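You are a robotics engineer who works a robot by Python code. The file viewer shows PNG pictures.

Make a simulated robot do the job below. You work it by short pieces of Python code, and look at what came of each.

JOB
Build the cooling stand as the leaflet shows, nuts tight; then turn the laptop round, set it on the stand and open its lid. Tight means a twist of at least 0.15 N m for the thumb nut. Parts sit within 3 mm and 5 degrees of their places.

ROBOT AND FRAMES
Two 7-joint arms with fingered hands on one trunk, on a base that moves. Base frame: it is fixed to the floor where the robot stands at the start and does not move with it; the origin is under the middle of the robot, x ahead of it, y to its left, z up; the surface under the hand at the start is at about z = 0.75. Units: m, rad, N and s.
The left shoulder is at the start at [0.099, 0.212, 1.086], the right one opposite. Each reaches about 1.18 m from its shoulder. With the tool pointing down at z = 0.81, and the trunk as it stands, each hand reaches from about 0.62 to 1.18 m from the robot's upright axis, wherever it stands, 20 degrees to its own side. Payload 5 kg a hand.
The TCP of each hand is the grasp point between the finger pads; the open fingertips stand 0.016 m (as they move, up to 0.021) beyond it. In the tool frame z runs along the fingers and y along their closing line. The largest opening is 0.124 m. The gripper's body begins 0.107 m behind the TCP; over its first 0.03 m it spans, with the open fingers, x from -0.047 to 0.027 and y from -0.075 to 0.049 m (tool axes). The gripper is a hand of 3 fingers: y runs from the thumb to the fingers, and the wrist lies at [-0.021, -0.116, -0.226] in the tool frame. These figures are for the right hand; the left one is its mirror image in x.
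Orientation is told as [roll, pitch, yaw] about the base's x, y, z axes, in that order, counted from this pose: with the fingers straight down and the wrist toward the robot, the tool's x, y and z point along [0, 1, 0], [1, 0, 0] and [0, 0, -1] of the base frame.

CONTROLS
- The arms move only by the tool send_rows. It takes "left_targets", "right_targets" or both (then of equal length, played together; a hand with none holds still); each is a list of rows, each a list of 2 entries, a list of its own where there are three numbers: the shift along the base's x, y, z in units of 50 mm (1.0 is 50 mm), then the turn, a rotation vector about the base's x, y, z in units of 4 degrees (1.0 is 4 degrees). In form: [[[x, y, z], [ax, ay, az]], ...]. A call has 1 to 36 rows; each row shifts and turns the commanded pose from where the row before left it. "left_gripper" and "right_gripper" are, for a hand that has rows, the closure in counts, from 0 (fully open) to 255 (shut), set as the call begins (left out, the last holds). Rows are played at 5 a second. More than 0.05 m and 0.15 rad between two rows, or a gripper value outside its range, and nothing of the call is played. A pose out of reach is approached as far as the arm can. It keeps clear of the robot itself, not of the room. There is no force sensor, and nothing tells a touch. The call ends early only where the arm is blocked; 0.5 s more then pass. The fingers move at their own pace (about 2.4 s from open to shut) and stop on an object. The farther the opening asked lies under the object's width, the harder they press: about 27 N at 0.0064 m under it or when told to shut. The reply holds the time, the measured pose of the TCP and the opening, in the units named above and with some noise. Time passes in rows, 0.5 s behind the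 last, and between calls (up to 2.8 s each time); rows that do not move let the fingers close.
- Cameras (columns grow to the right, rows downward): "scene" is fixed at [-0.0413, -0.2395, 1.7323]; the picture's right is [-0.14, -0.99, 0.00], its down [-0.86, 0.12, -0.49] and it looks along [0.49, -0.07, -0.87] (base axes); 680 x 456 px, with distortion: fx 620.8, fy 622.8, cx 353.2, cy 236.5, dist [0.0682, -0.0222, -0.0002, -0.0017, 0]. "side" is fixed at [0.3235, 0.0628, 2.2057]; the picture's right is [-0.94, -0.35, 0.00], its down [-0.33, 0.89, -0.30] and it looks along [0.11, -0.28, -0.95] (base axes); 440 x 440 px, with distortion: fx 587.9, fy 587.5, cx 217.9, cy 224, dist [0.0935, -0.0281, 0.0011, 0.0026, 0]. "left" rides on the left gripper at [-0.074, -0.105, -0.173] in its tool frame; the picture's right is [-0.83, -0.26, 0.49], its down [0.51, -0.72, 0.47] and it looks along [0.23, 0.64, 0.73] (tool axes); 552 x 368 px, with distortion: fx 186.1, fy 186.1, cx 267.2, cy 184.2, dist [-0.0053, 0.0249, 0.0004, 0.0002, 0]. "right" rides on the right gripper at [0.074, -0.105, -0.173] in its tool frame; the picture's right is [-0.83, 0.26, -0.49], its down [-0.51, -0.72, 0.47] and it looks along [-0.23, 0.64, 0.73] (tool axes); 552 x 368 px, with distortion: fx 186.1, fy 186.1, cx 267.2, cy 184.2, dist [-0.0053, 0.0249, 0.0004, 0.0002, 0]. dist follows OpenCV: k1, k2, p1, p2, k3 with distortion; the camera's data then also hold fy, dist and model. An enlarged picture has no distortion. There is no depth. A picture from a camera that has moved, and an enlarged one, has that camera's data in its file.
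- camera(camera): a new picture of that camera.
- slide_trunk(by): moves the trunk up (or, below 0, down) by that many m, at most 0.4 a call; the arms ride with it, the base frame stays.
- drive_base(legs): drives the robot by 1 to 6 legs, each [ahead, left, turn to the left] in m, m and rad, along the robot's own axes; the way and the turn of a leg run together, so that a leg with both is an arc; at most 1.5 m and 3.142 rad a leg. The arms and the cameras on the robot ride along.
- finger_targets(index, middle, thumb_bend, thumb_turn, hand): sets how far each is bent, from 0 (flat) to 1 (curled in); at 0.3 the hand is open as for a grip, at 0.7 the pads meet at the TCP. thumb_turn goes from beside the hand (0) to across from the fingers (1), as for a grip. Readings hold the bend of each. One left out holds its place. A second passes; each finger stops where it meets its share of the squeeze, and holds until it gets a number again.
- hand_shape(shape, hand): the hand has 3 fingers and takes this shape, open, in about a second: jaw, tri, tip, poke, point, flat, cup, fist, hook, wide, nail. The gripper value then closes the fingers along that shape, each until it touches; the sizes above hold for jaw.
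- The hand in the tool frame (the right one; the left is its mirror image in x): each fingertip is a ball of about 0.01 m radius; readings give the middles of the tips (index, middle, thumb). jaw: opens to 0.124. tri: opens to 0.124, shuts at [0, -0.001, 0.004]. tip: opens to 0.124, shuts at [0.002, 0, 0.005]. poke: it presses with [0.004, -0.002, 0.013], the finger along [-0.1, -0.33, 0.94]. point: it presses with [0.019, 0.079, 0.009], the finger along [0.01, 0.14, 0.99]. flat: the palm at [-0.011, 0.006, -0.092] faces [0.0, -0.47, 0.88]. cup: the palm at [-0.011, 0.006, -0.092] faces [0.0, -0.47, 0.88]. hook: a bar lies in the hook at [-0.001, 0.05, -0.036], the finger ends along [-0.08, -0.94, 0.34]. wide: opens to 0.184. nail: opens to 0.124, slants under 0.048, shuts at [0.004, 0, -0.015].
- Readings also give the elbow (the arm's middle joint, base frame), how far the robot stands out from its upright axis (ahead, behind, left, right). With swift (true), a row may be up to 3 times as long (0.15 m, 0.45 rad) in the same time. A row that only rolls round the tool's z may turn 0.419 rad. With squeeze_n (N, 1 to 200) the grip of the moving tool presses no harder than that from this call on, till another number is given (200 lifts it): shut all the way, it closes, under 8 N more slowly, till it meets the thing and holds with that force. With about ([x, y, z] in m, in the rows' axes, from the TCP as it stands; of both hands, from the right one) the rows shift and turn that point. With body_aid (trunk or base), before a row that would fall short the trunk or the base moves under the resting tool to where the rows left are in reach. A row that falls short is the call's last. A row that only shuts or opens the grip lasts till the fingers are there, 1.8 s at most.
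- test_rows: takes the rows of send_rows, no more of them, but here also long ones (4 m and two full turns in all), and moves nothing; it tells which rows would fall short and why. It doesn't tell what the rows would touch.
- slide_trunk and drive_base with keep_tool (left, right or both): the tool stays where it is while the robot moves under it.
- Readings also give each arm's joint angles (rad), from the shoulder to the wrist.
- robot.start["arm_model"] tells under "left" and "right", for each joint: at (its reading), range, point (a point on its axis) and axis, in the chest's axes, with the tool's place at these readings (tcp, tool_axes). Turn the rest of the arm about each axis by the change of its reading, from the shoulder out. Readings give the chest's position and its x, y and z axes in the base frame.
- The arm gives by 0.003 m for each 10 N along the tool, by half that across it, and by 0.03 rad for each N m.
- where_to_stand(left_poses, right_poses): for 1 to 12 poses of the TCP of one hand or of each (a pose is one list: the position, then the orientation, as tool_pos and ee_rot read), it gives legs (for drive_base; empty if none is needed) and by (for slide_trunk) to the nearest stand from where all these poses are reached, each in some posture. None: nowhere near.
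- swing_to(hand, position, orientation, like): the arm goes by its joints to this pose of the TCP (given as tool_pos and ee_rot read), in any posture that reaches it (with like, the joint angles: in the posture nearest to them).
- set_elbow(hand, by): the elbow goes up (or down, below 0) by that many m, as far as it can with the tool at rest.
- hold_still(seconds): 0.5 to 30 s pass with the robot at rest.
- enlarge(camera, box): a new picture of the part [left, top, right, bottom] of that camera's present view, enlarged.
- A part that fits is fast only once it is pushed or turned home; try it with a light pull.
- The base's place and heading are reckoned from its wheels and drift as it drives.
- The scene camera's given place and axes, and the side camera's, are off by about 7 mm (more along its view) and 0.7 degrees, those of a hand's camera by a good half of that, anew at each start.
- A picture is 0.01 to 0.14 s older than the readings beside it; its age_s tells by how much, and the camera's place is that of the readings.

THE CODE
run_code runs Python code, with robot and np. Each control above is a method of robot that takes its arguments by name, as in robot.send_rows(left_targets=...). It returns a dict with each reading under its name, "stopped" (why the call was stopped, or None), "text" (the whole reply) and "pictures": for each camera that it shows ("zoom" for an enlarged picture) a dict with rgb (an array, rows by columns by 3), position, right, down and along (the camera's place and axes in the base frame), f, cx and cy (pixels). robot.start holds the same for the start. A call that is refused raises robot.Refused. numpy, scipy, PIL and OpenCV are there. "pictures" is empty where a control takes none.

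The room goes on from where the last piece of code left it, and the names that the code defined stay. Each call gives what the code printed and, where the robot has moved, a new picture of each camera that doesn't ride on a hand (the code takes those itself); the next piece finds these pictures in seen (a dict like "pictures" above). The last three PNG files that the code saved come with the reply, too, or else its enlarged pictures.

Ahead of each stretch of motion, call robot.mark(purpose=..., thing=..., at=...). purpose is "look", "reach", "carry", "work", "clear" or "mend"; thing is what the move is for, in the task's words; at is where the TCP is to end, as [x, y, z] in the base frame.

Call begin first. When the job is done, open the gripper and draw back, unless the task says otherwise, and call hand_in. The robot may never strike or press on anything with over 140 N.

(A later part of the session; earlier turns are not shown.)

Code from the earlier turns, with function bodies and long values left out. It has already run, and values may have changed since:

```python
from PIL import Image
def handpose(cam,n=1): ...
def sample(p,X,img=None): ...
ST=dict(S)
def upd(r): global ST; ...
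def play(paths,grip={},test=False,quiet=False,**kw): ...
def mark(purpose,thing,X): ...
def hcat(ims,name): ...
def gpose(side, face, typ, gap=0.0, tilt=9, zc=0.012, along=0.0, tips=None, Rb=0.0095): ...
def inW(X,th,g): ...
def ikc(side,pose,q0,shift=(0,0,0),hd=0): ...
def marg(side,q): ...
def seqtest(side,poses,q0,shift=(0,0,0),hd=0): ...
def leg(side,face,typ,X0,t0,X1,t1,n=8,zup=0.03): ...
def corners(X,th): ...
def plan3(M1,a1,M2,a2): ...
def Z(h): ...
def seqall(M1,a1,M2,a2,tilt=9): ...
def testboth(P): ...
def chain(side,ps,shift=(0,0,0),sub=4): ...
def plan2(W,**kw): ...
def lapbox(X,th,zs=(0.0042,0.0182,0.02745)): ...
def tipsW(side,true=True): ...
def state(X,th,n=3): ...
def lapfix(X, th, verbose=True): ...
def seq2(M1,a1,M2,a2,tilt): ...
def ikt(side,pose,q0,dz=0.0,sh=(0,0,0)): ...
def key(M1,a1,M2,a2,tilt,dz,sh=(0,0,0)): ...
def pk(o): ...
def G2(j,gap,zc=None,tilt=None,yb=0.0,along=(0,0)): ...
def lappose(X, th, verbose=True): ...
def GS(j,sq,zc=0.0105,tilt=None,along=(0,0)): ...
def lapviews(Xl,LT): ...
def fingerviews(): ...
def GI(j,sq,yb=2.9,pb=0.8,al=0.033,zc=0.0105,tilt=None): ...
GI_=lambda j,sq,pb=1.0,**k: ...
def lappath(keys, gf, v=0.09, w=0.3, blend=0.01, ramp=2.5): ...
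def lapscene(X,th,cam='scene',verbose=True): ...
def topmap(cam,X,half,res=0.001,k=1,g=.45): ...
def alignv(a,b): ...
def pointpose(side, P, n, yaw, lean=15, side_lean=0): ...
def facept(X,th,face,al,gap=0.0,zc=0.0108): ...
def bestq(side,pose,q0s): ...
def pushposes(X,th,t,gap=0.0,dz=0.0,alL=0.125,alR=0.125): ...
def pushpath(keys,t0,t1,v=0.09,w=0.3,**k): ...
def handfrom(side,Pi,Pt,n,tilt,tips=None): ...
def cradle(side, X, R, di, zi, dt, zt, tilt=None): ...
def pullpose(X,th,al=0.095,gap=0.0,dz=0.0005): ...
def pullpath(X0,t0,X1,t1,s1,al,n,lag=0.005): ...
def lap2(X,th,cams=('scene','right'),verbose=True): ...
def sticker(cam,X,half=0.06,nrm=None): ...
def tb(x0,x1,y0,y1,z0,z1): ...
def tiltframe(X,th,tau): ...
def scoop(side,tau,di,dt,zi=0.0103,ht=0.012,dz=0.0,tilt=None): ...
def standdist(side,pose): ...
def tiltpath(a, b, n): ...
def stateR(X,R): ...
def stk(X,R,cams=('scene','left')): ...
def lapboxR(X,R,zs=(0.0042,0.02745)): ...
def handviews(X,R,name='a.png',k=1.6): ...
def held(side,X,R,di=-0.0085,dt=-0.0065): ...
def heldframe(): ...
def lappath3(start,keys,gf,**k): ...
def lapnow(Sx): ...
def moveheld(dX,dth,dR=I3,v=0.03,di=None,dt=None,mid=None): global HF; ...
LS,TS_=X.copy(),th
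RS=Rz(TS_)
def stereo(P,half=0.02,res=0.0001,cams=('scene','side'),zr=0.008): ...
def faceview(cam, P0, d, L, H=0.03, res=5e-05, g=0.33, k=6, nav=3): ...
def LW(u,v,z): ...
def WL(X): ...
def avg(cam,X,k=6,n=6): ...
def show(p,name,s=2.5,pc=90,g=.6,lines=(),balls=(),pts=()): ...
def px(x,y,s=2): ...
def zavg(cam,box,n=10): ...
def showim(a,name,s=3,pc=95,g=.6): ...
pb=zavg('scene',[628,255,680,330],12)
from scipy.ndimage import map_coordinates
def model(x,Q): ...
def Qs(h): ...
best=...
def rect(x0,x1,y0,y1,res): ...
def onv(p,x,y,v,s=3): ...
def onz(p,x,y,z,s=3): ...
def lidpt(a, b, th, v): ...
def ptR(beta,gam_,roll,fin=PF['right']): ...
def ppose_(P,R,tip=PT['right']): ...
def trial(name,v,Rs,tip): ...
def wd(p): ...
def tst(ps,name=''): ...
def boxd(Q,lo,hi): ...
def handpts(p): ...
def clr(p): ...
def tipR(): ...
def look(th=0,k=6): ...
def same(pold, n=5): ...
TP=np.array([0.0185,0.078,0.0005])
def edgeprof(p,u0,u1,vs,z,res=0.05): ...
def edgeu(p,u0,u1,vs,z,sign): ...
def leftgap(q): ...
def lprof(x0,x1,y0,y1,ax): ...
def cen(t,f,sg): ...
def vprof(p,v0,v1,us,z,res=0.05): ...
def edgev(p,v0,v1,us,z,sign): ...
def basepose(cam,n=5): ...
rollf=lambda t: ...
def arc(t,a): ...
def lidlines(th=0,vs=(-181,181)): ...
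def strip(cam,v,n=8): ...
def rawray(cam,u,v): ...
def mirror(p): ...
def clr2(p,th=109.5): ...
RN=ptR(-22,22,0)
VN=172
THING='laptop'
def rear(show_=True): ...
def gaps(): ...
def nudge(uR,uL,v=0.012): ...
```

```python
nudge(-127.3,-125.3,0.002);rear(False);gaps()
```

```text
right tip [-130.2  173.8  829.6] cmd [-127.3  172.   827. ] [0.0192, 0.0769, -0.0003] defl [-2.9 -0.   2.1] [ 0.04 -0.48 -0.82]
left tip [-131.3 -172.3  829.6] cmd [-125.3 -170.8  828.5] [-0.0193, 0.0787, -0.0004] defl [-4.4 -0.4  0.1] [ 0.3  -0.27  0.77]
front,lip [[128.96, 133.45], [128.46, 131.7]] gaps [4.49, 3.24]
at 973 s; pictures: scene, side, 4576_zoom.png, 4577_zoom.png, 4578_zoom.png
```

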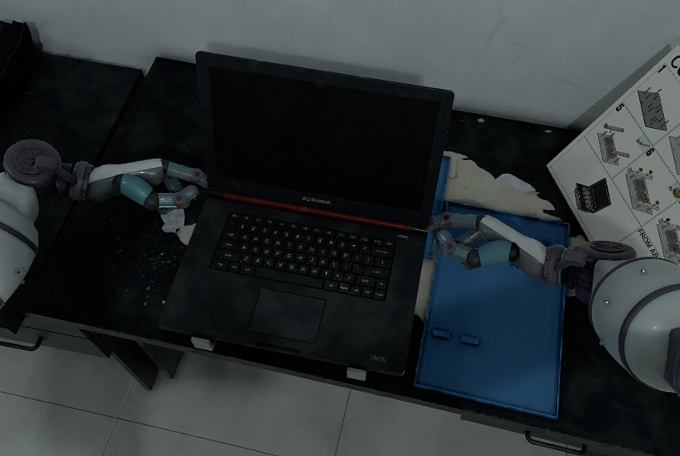

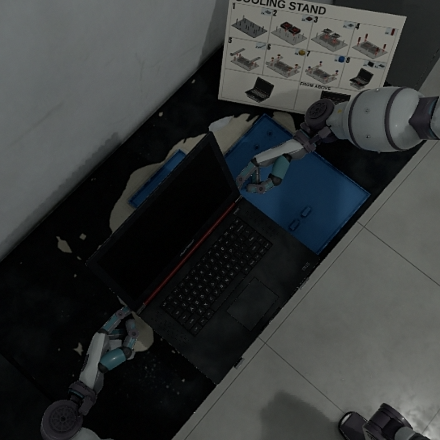

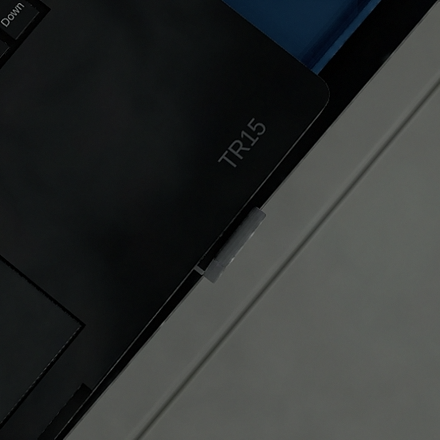

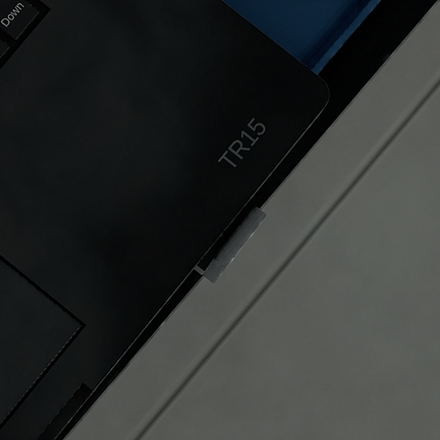

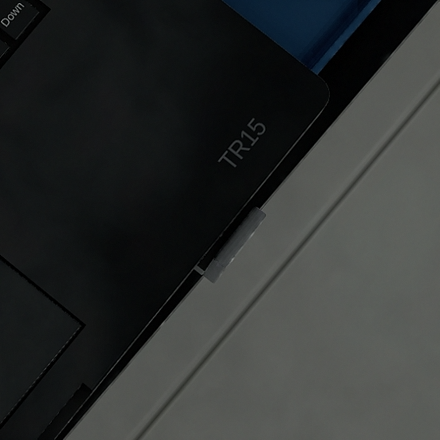

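```python
wr=[ppose_(LW(-150,VN+4,0.828),RN,TP),ppose_(LW(-150,240,0.85),RN,TP)]
mark('clear',THING,wr[-1][0])
play(plan2({'right':wr,'left':[mirror(a) for a in wr]},v=0.1,blend=0.012),quiet=True)
gaps()
for c_ in('side','scene'):
    a=avg(c_,LW(105,0,0.84),6 if c_=='side' else 5,5)
    print(c_,'padF',[cen(*edgeprof(a,104,117,np.linspace(v-10,v+10,15),0.8402),-1) for v in(-35,35)],'pad sides',cen(*vprof(a,-59,-45,np.linspace(70,100,20),0.8402),-1),cen(*vprof(a,45,59,np.linspace(90,104,20),0.8402),-1))
ims=[]
for v in(-120,122):
    b,im=strip('side',v,5);ims.append(showim(im,None,1,80))
hcat(ims,'a.png')
show(avg('scene',LW(-40,0,0.9),1.45,3),'b.png',s=2.4,lines=lidlines(110))
```

```text
front,lip [[129.23, 133.6], [128.77, 131.7]] gaps [4.37, 2.93]
side padF [np.float64(110.77), np.float64(110.47)] pad sides -52.49 53.28
scene padF [np.float64(110.92), np.float64(110.79)] pad sides -52.3 53.54
at 975 s; pictures: scene, side, a.png, b.png
```

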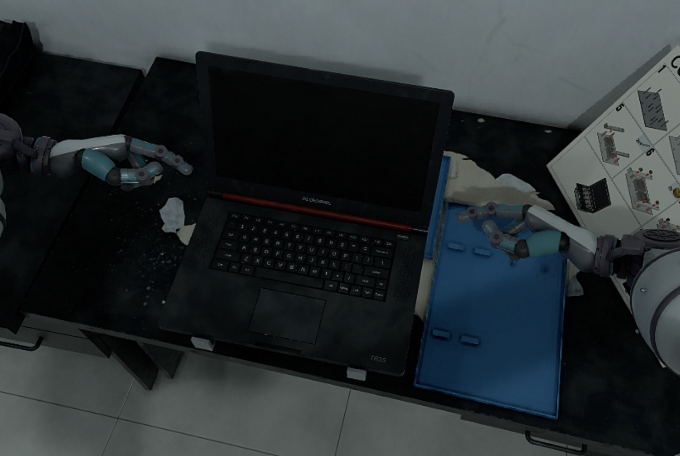

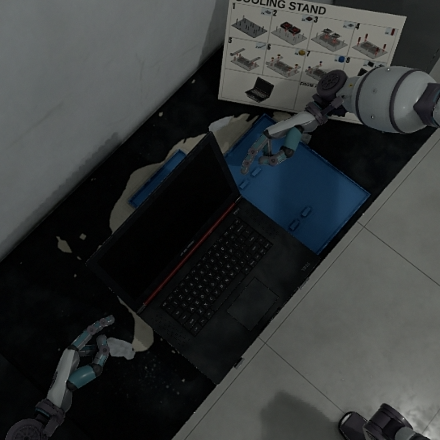

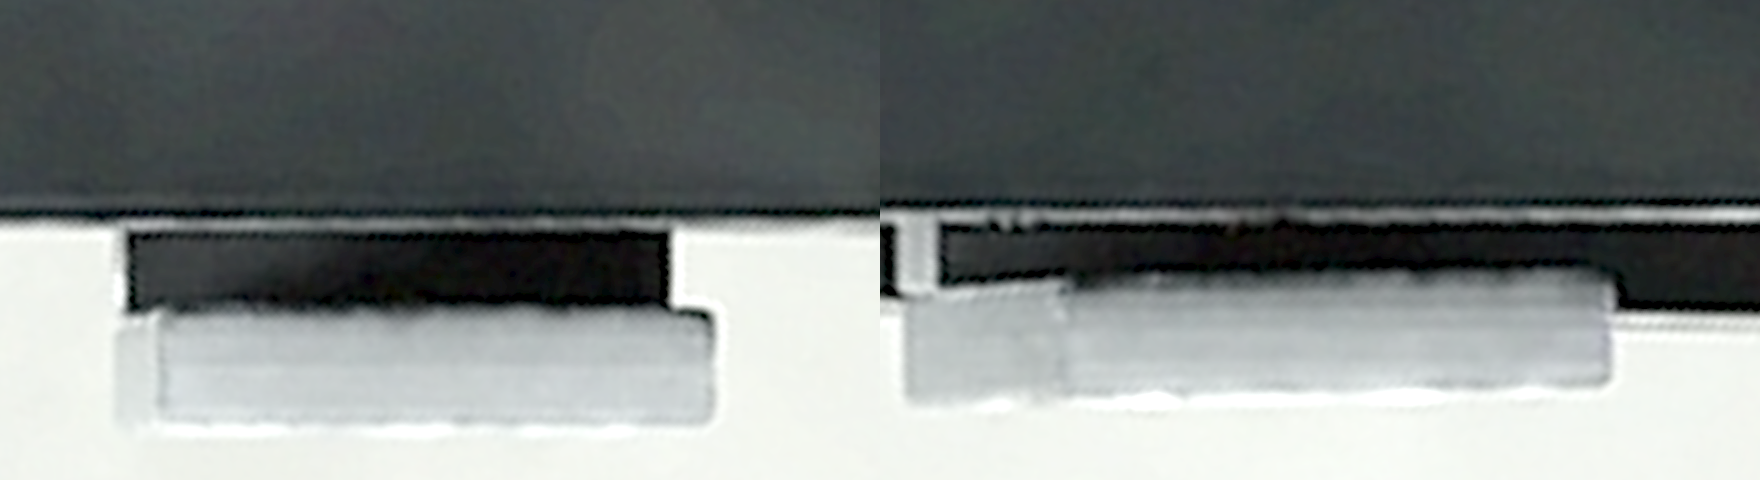

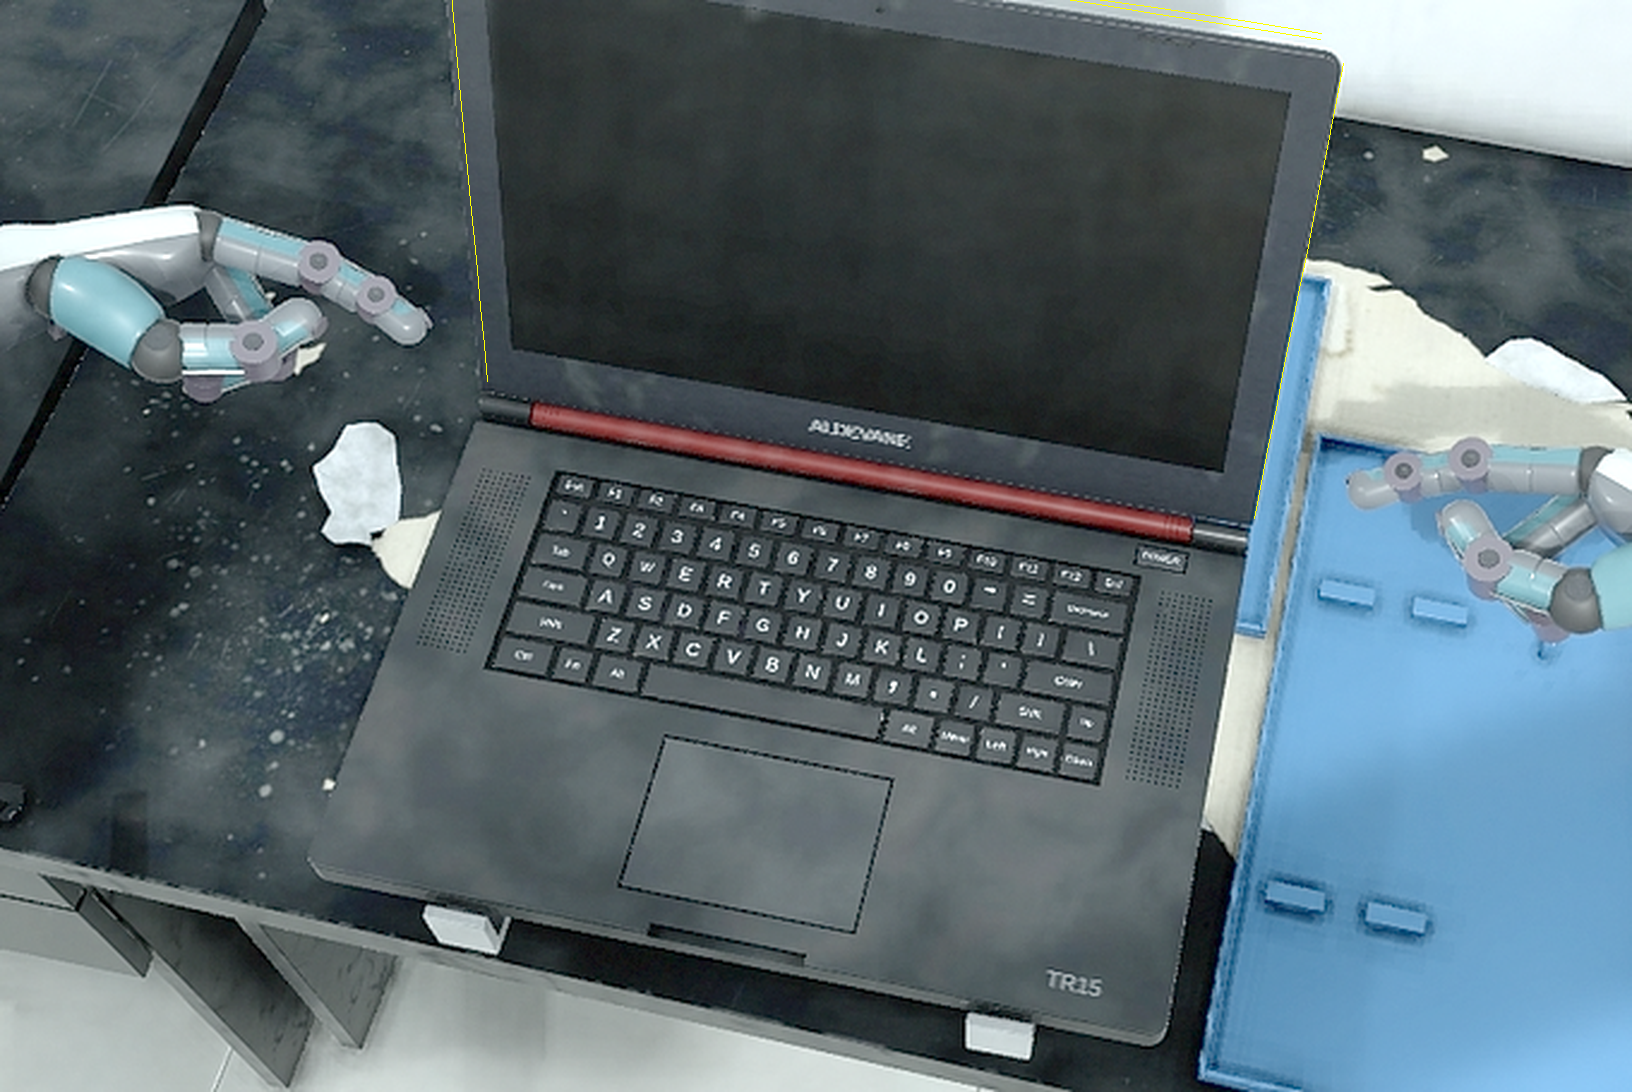

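```python
x=best.x
for c_ in('side','scene'):
    a=avg(c_,LW(70,0,0.84),5 if c_=='side' else 4.5,6)
    f_=cen(*edgeprof(a,104,117,np.linspace(-40,40,40),0.8402),-1);r_=cen(*edgeprof(a,28,40,np.linspace(-40,40,40),0.8402),-1)
    print(c_,'pad front',f_,'rear',r_,'depth',round(f_-r_,2))
# overlay of the leaflet on the real laptop, matched on the touchpad
a=avg('side',LW(40,0,0.84),2.2,6)
us=np.arange(-130,150,0.3);vs=np.arange(-200,200,0.3)
G=np.array([LS[0],LS[1],0.8402])+(us[:,None,None]*RS[:,0]+vs[None,:,None]*RS[:,1])*0.001
real=sample(a,G).mean(2);sv=105.8/104.54;su=(f_-r_)/76.42;print(su,sv)
gx,gy=np.meshgrid((vs-0.5)/sv,18.13+(f_-us)/su);q=model(x,np.c_[gx.ravel(),gy.ravel()])
lf=map_coordinates(pb['rgb'].mean(2),[q[:,1],q[:,0]],order=1).reshape(gx.shape)
rl=np.clip(real/np.percentile(real,70)*110,0,255);I=np.stack([np.clip(lf*1.6,0,255),rl,rl],-1).astype(np.uint8);Image.fromarray(I).save('a.png')
print('leaflet lip centre at u',f_+(18.13+8.41)*su)
handpose('left');handpose('right')
hcat([show(avg(s,LW(0,v,0.81),1.6,3),None,s=1.65,pc=80) for s,v in(('left',-170),('right',170))],'b.png')
```

```text
side pad front 110.62 rear 36.81 depth 73.81
scene pad front 110.81 rear 37.13 depth 73.68
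0.964145511646166 1.0120528027549263
leaflet lip centre at u 136.39842187908926
at 975 s; pictures: a.png, b.png
```

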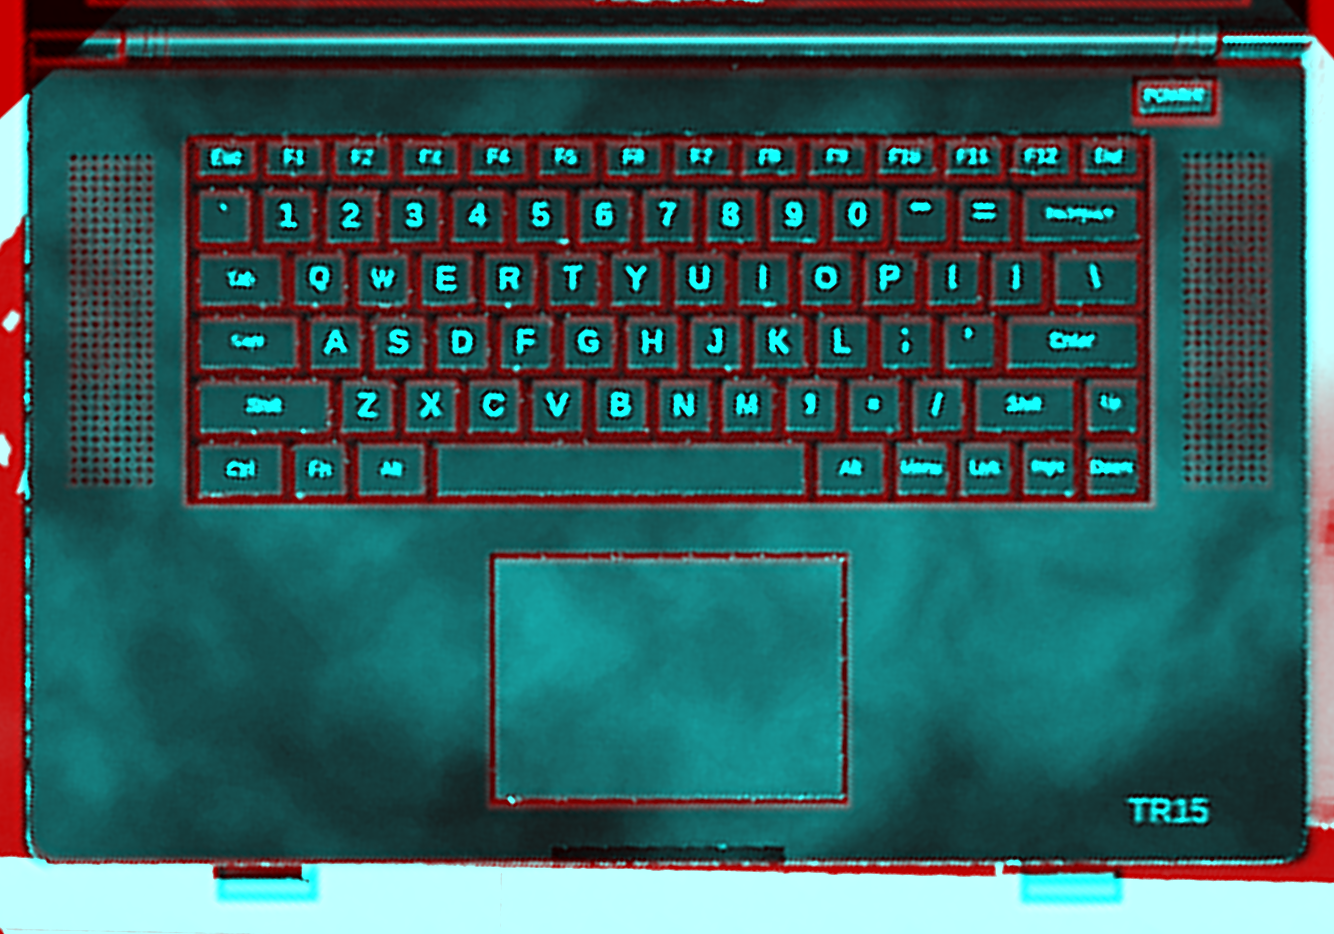

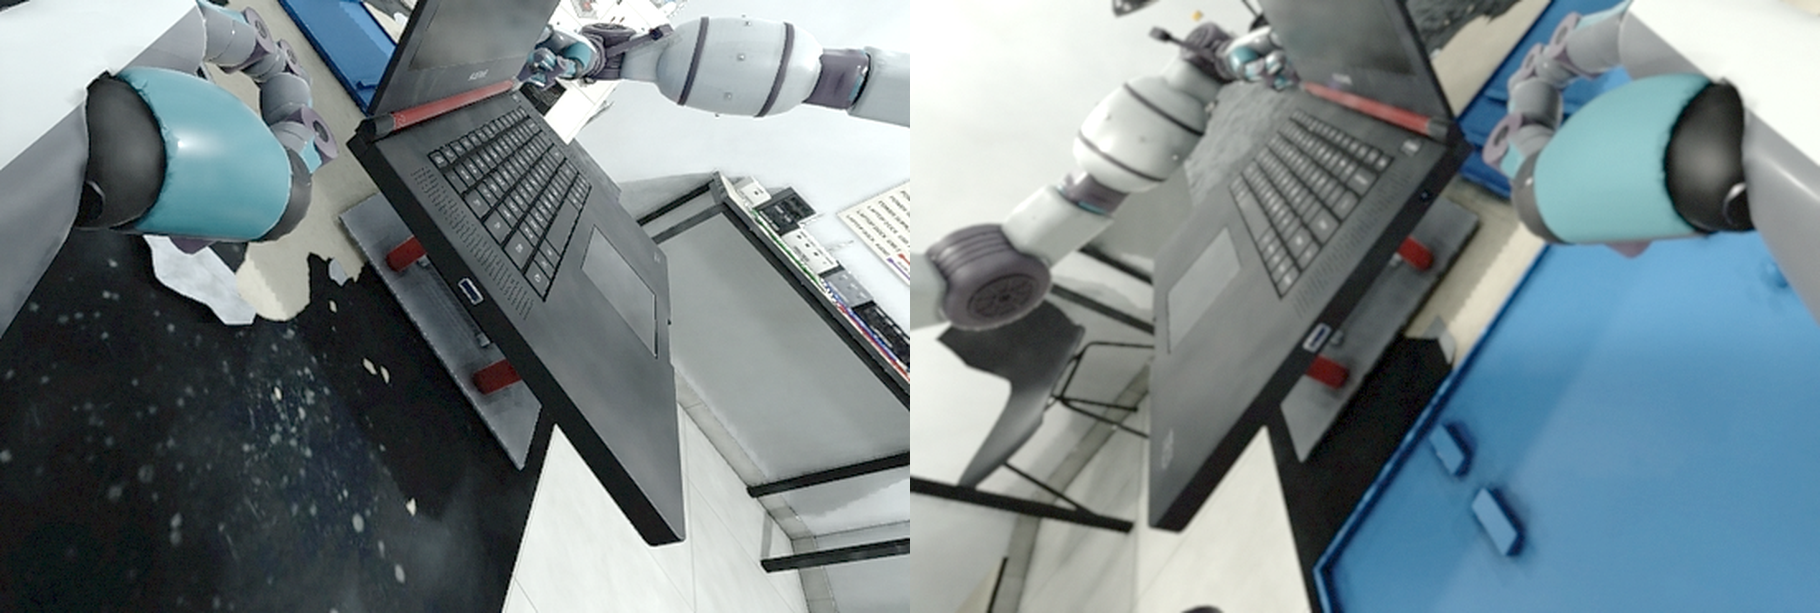

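```python
HU=-122.5
wr=[ppose_(LW(-110,265,0.90),ptR(-14,27,0),TP),ppose_(LW(10,320,0.97),ptR(0,35,0),TP)]
PP_=plan2({'right':wr,'left':[mirror(a) for a in wr]},v=0.18,blend=0.06)
print([clr2(a).tolist() for a in PP_['right']],['%.2f'%wd(a) for a in PP_['right']])
r=testboth(PP_);print(r['text'][:200])
if 'every row' in r['text']:
    mark('clear',THING,wr[-1][0]);play(PP_,grip={'right':0,'left':0})
    for s in('right','left'): r=upd(robot.hand_shape(shape='jaw',hand=s));print(r['stopped'])
    print(ST['right_grip_width'],ST['left_grip_width'])
    gaps()
    show(avg('scene',LW(-60,0,0.93),1.3,3),'a.png',s=2.2,lines=lidlines(109))
    handpose('left');handpose('right')
    hcat([show(avg(s,LW(-20,0,0.86),1.3,3),None,s=1.65,pc=80,lines=lidlines(109)) for s in('left','right')],'b.png')
    show(avg('side',lidpt(254,1.5,109,0),5,3),'c.png',s=2,lines=lidlines(109))
```

```text
[[45.0, 42.0, 71.0, 89.0], [55.0, 50.0, 88.0, 111.0], [75.0, 67.0, 112.0, 141.0], [95.0, 90.0, 131.0, 168.0], [114.0, 117.0, 149.0, 192.0], [132.0, 145.0, 166.0, 216.0], [151.0, 175.0, 182.0, 242.0], [164.0, 195.0, 194.0, 253.0], [169.0, 204.0, 198.0, 258.0]] ['0.81', '0.78', '0.74', '0.71', '0.67', '0.64', '0.61', '0.58', '0.58']
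every row is in reach
left fingertips at the last pose, as now bent (base frame): [[0.505, 0.096, 0.974], [0.462, 0.201, 0.994], [0.482, 0.135, 0.999]]
right fingertips at the last pose, as now bent (
t 977.2
right W [ -73.6 -342.4  962.7] rpy [54.8  4.9  7.4] err [-1.9 -0.5  1.2] [ 0.12  0.29 -0.34] w 0.0 q [2.101, 1.627, -2.128, 1.894, -0.517, 0.628, 2.857]
left W [-83.1 338.  962.8] rpy [-54.9   4.5  -5.3] err [2.  0.9 1.3] [-0.23 -0.11  0.24] w 0.1185 q [0.161, 0.878, 0.234, 2.121, 1.616, -1.03, 0.48]
None
None
0.123 0.1162
front,lip [[129.23, 133.65], [128.05, 132.2]] gaps [4.42, 4.15]
at 979 s; pictures: scene, side, a.png, b.png, c.png
```

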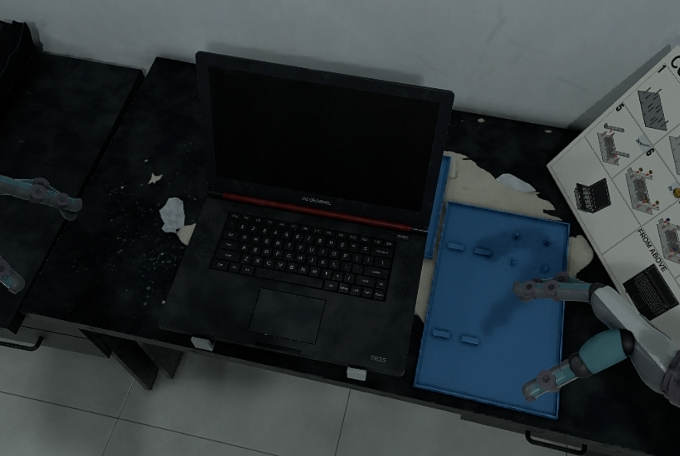

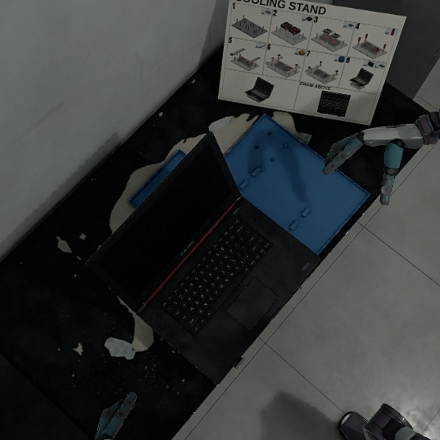

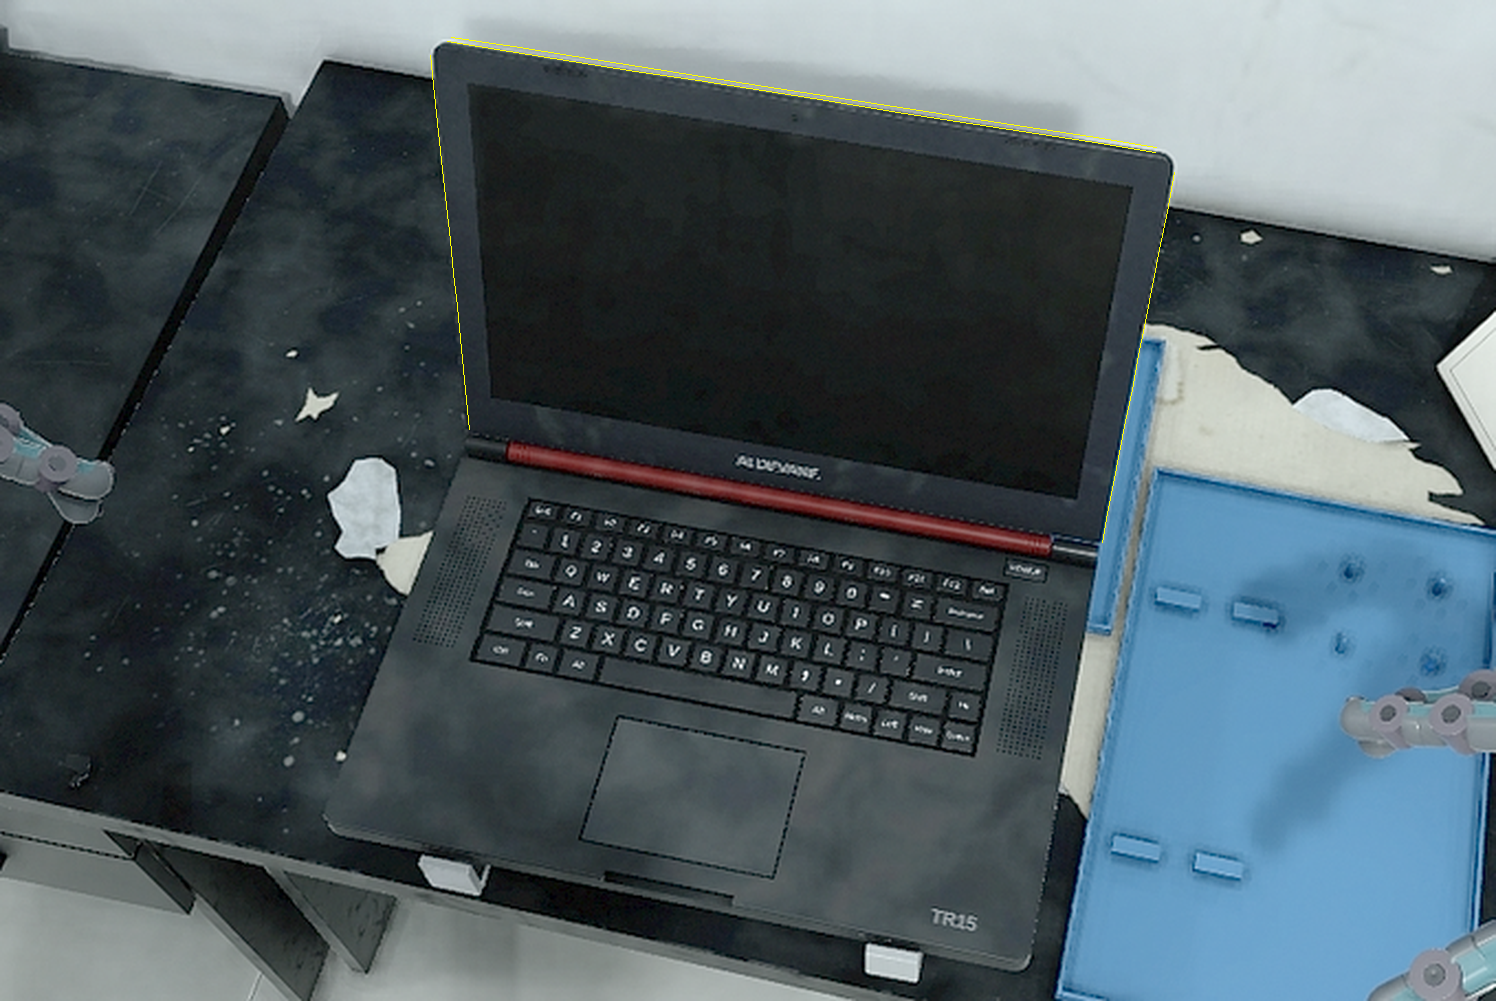

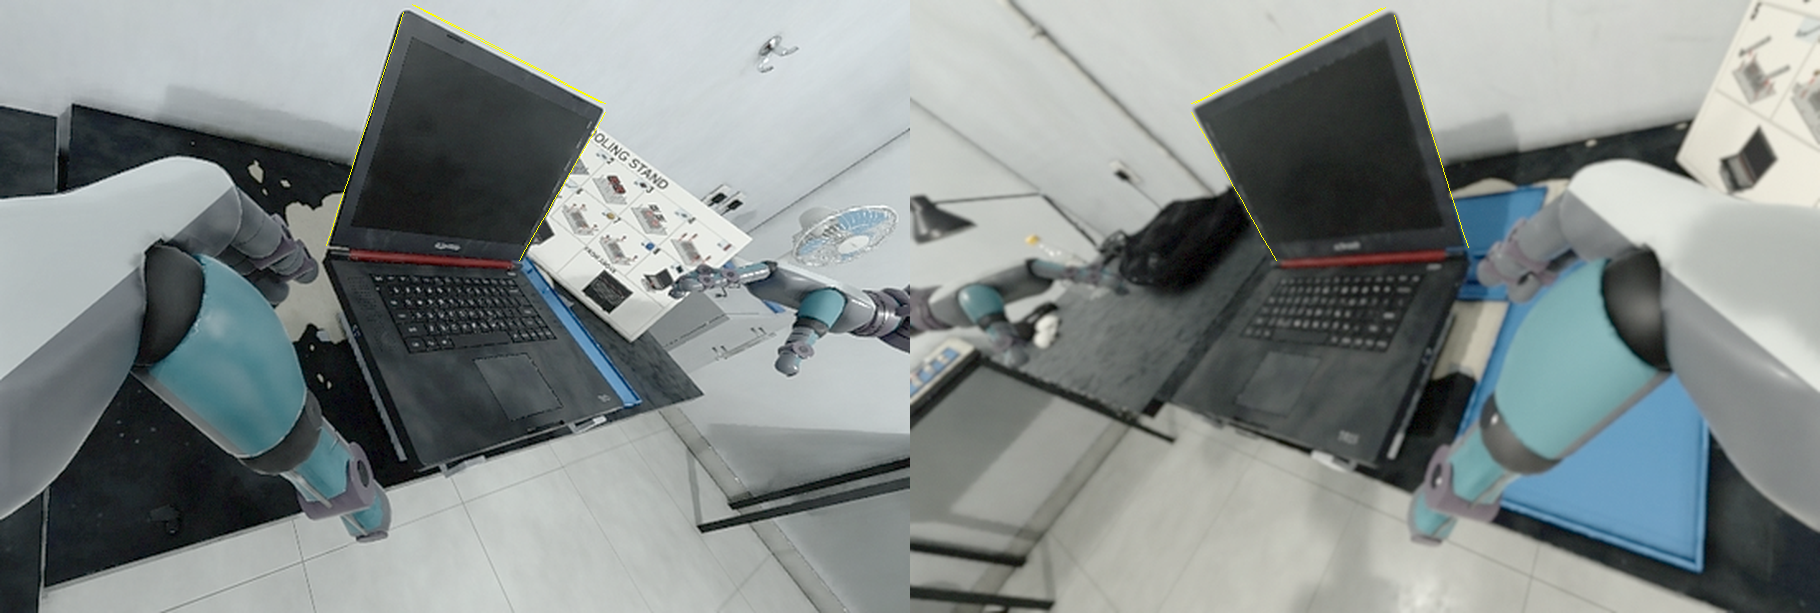

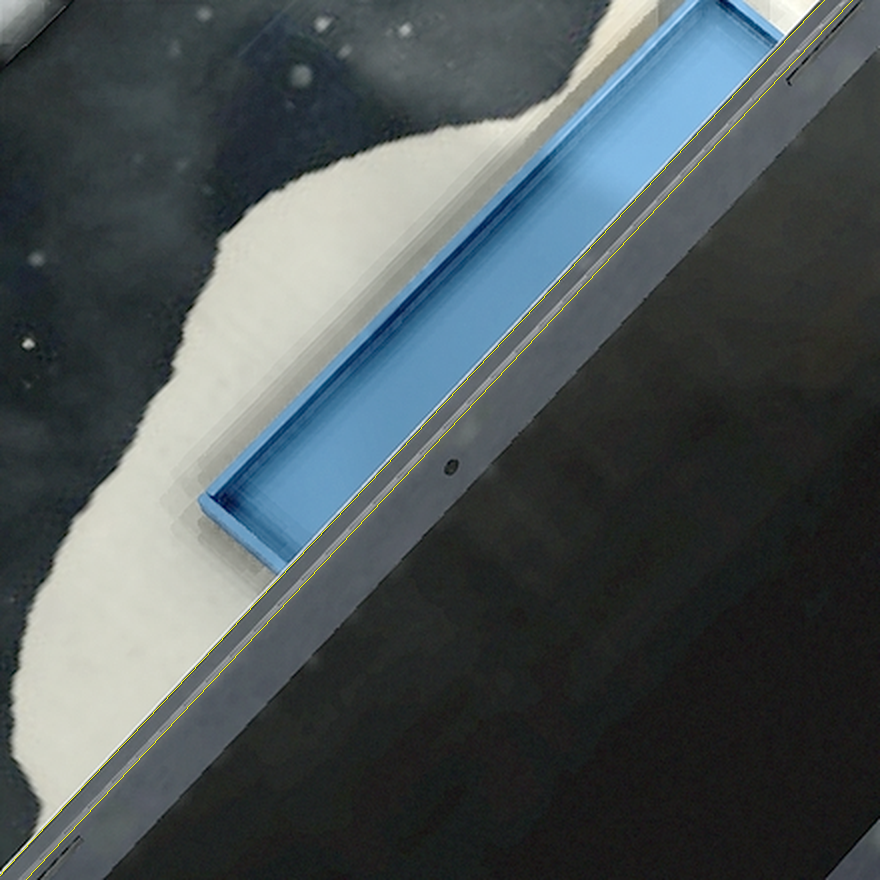

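```python
for c_ in('side','scene'):
    a=avg(c_,LW(105,0,0.84),6 if c_=='side' else 5,4)
    print(c_,'padF',[cen(*edgeprof(a,104,117,np.linspace(v-10,v+10,15),0.8402),-1) for v in(-35,35)])
o,d=rawray('scene',36,300);Xs=o+d*(0.747-o[2])/d[2];print(Xs.round(3))
handpose('left');handpose('right')
i1=show(avg('left',Xs,6,4),None,s=1.5);i2=show(avg('scene',Xs,6,4),None,s=1.3);hcat([i1,i2],'a.png')
s0=robot.start['pictures']['scene']['rgb'];s1=robot.camera(camera='scene')['pictures']['scene']['rgb']
hcat([showim(s0.astype(float),None,1.35),showim(s1.astype(float),None,1.35)],'b.png')
s0=robot.start['pictures']['side']['rgb'];s1=robot.camera(camera='side')['pictures']['side']['rgb']
hcat([showim(s0.astype(float),None,2),showim(s1.astype(float),None,2)],'c.png')
```

```text
side padF [np.float64(110.76), np.float64(110.46)]
scene padF [np.float64(110.92), np.float64(110.8)]
[-0.097  0.44   0.747]
at 979 s; pictures: a.png, b.png, c.png
```

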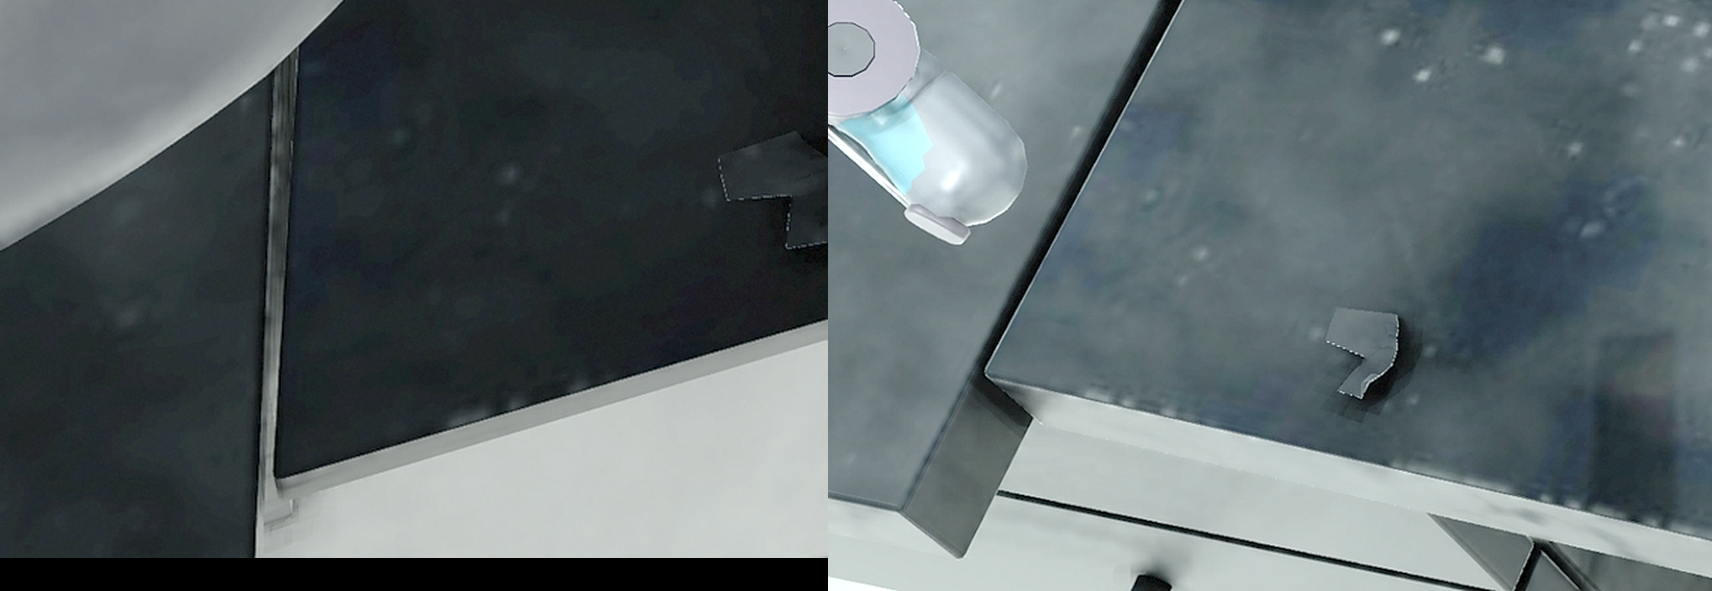

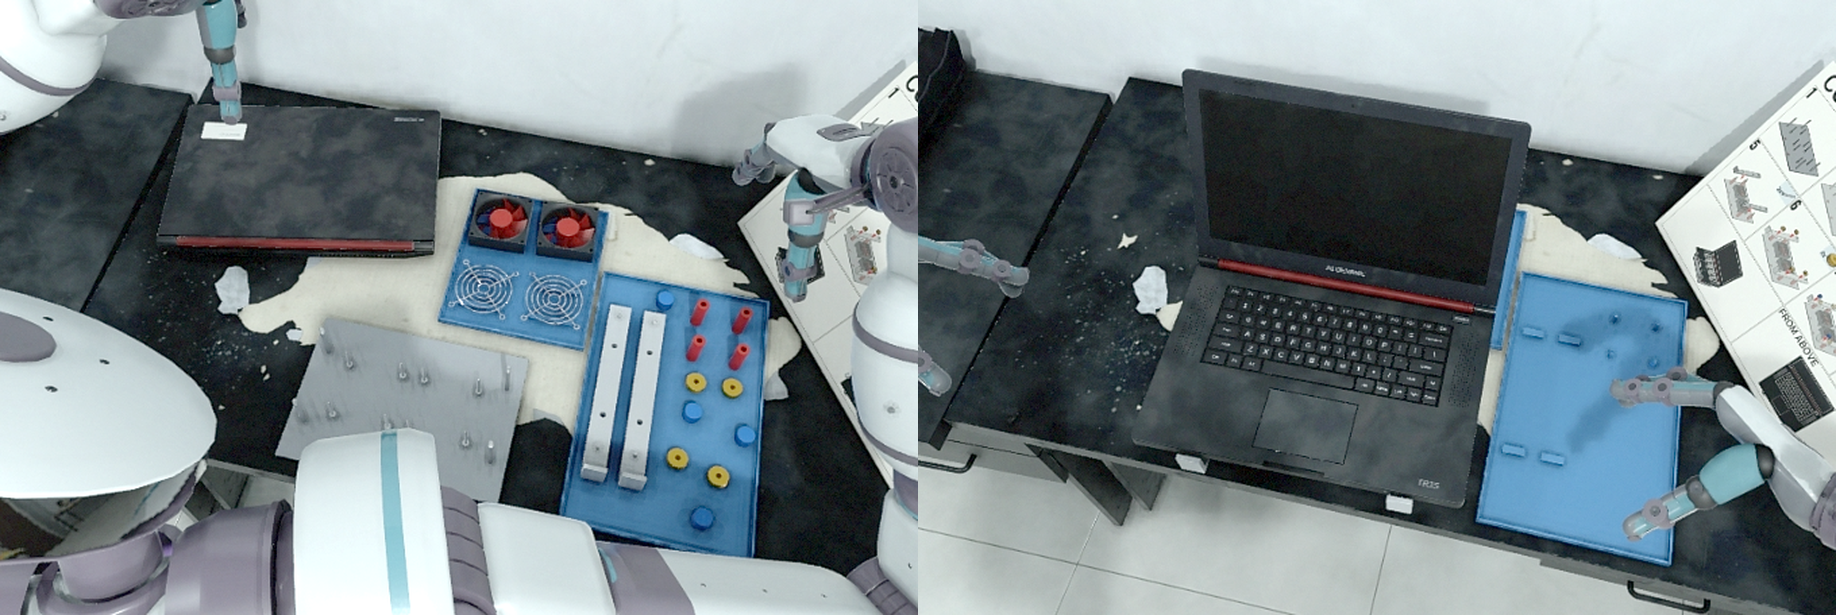

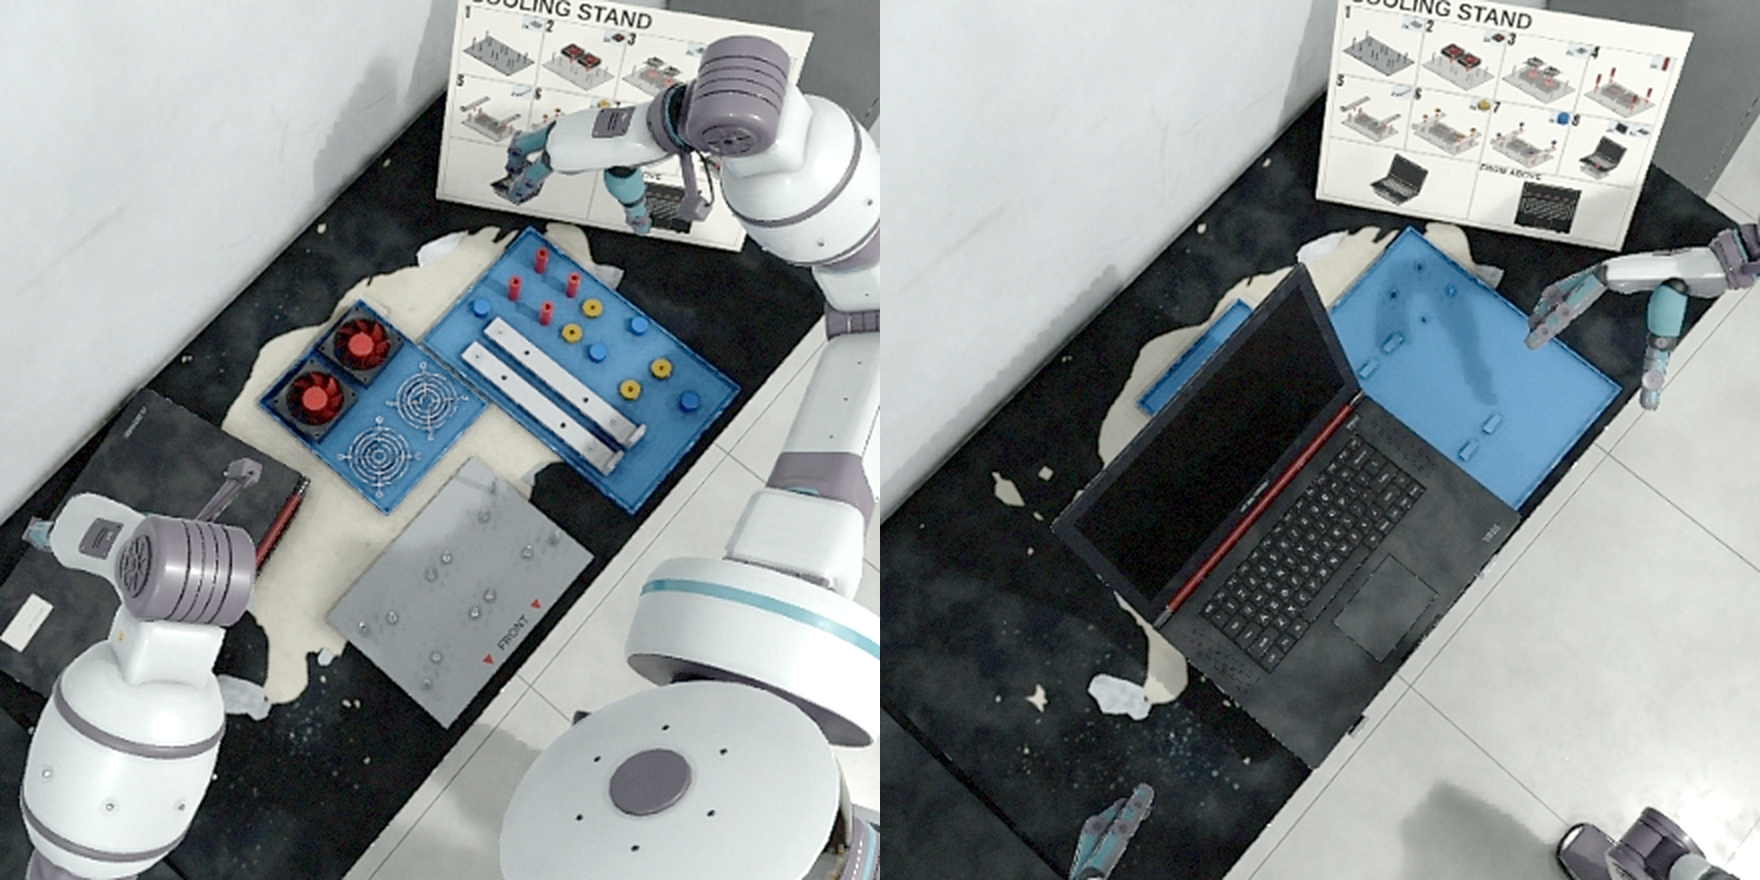

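Request:
hand_in()

```text
Handed in.
```

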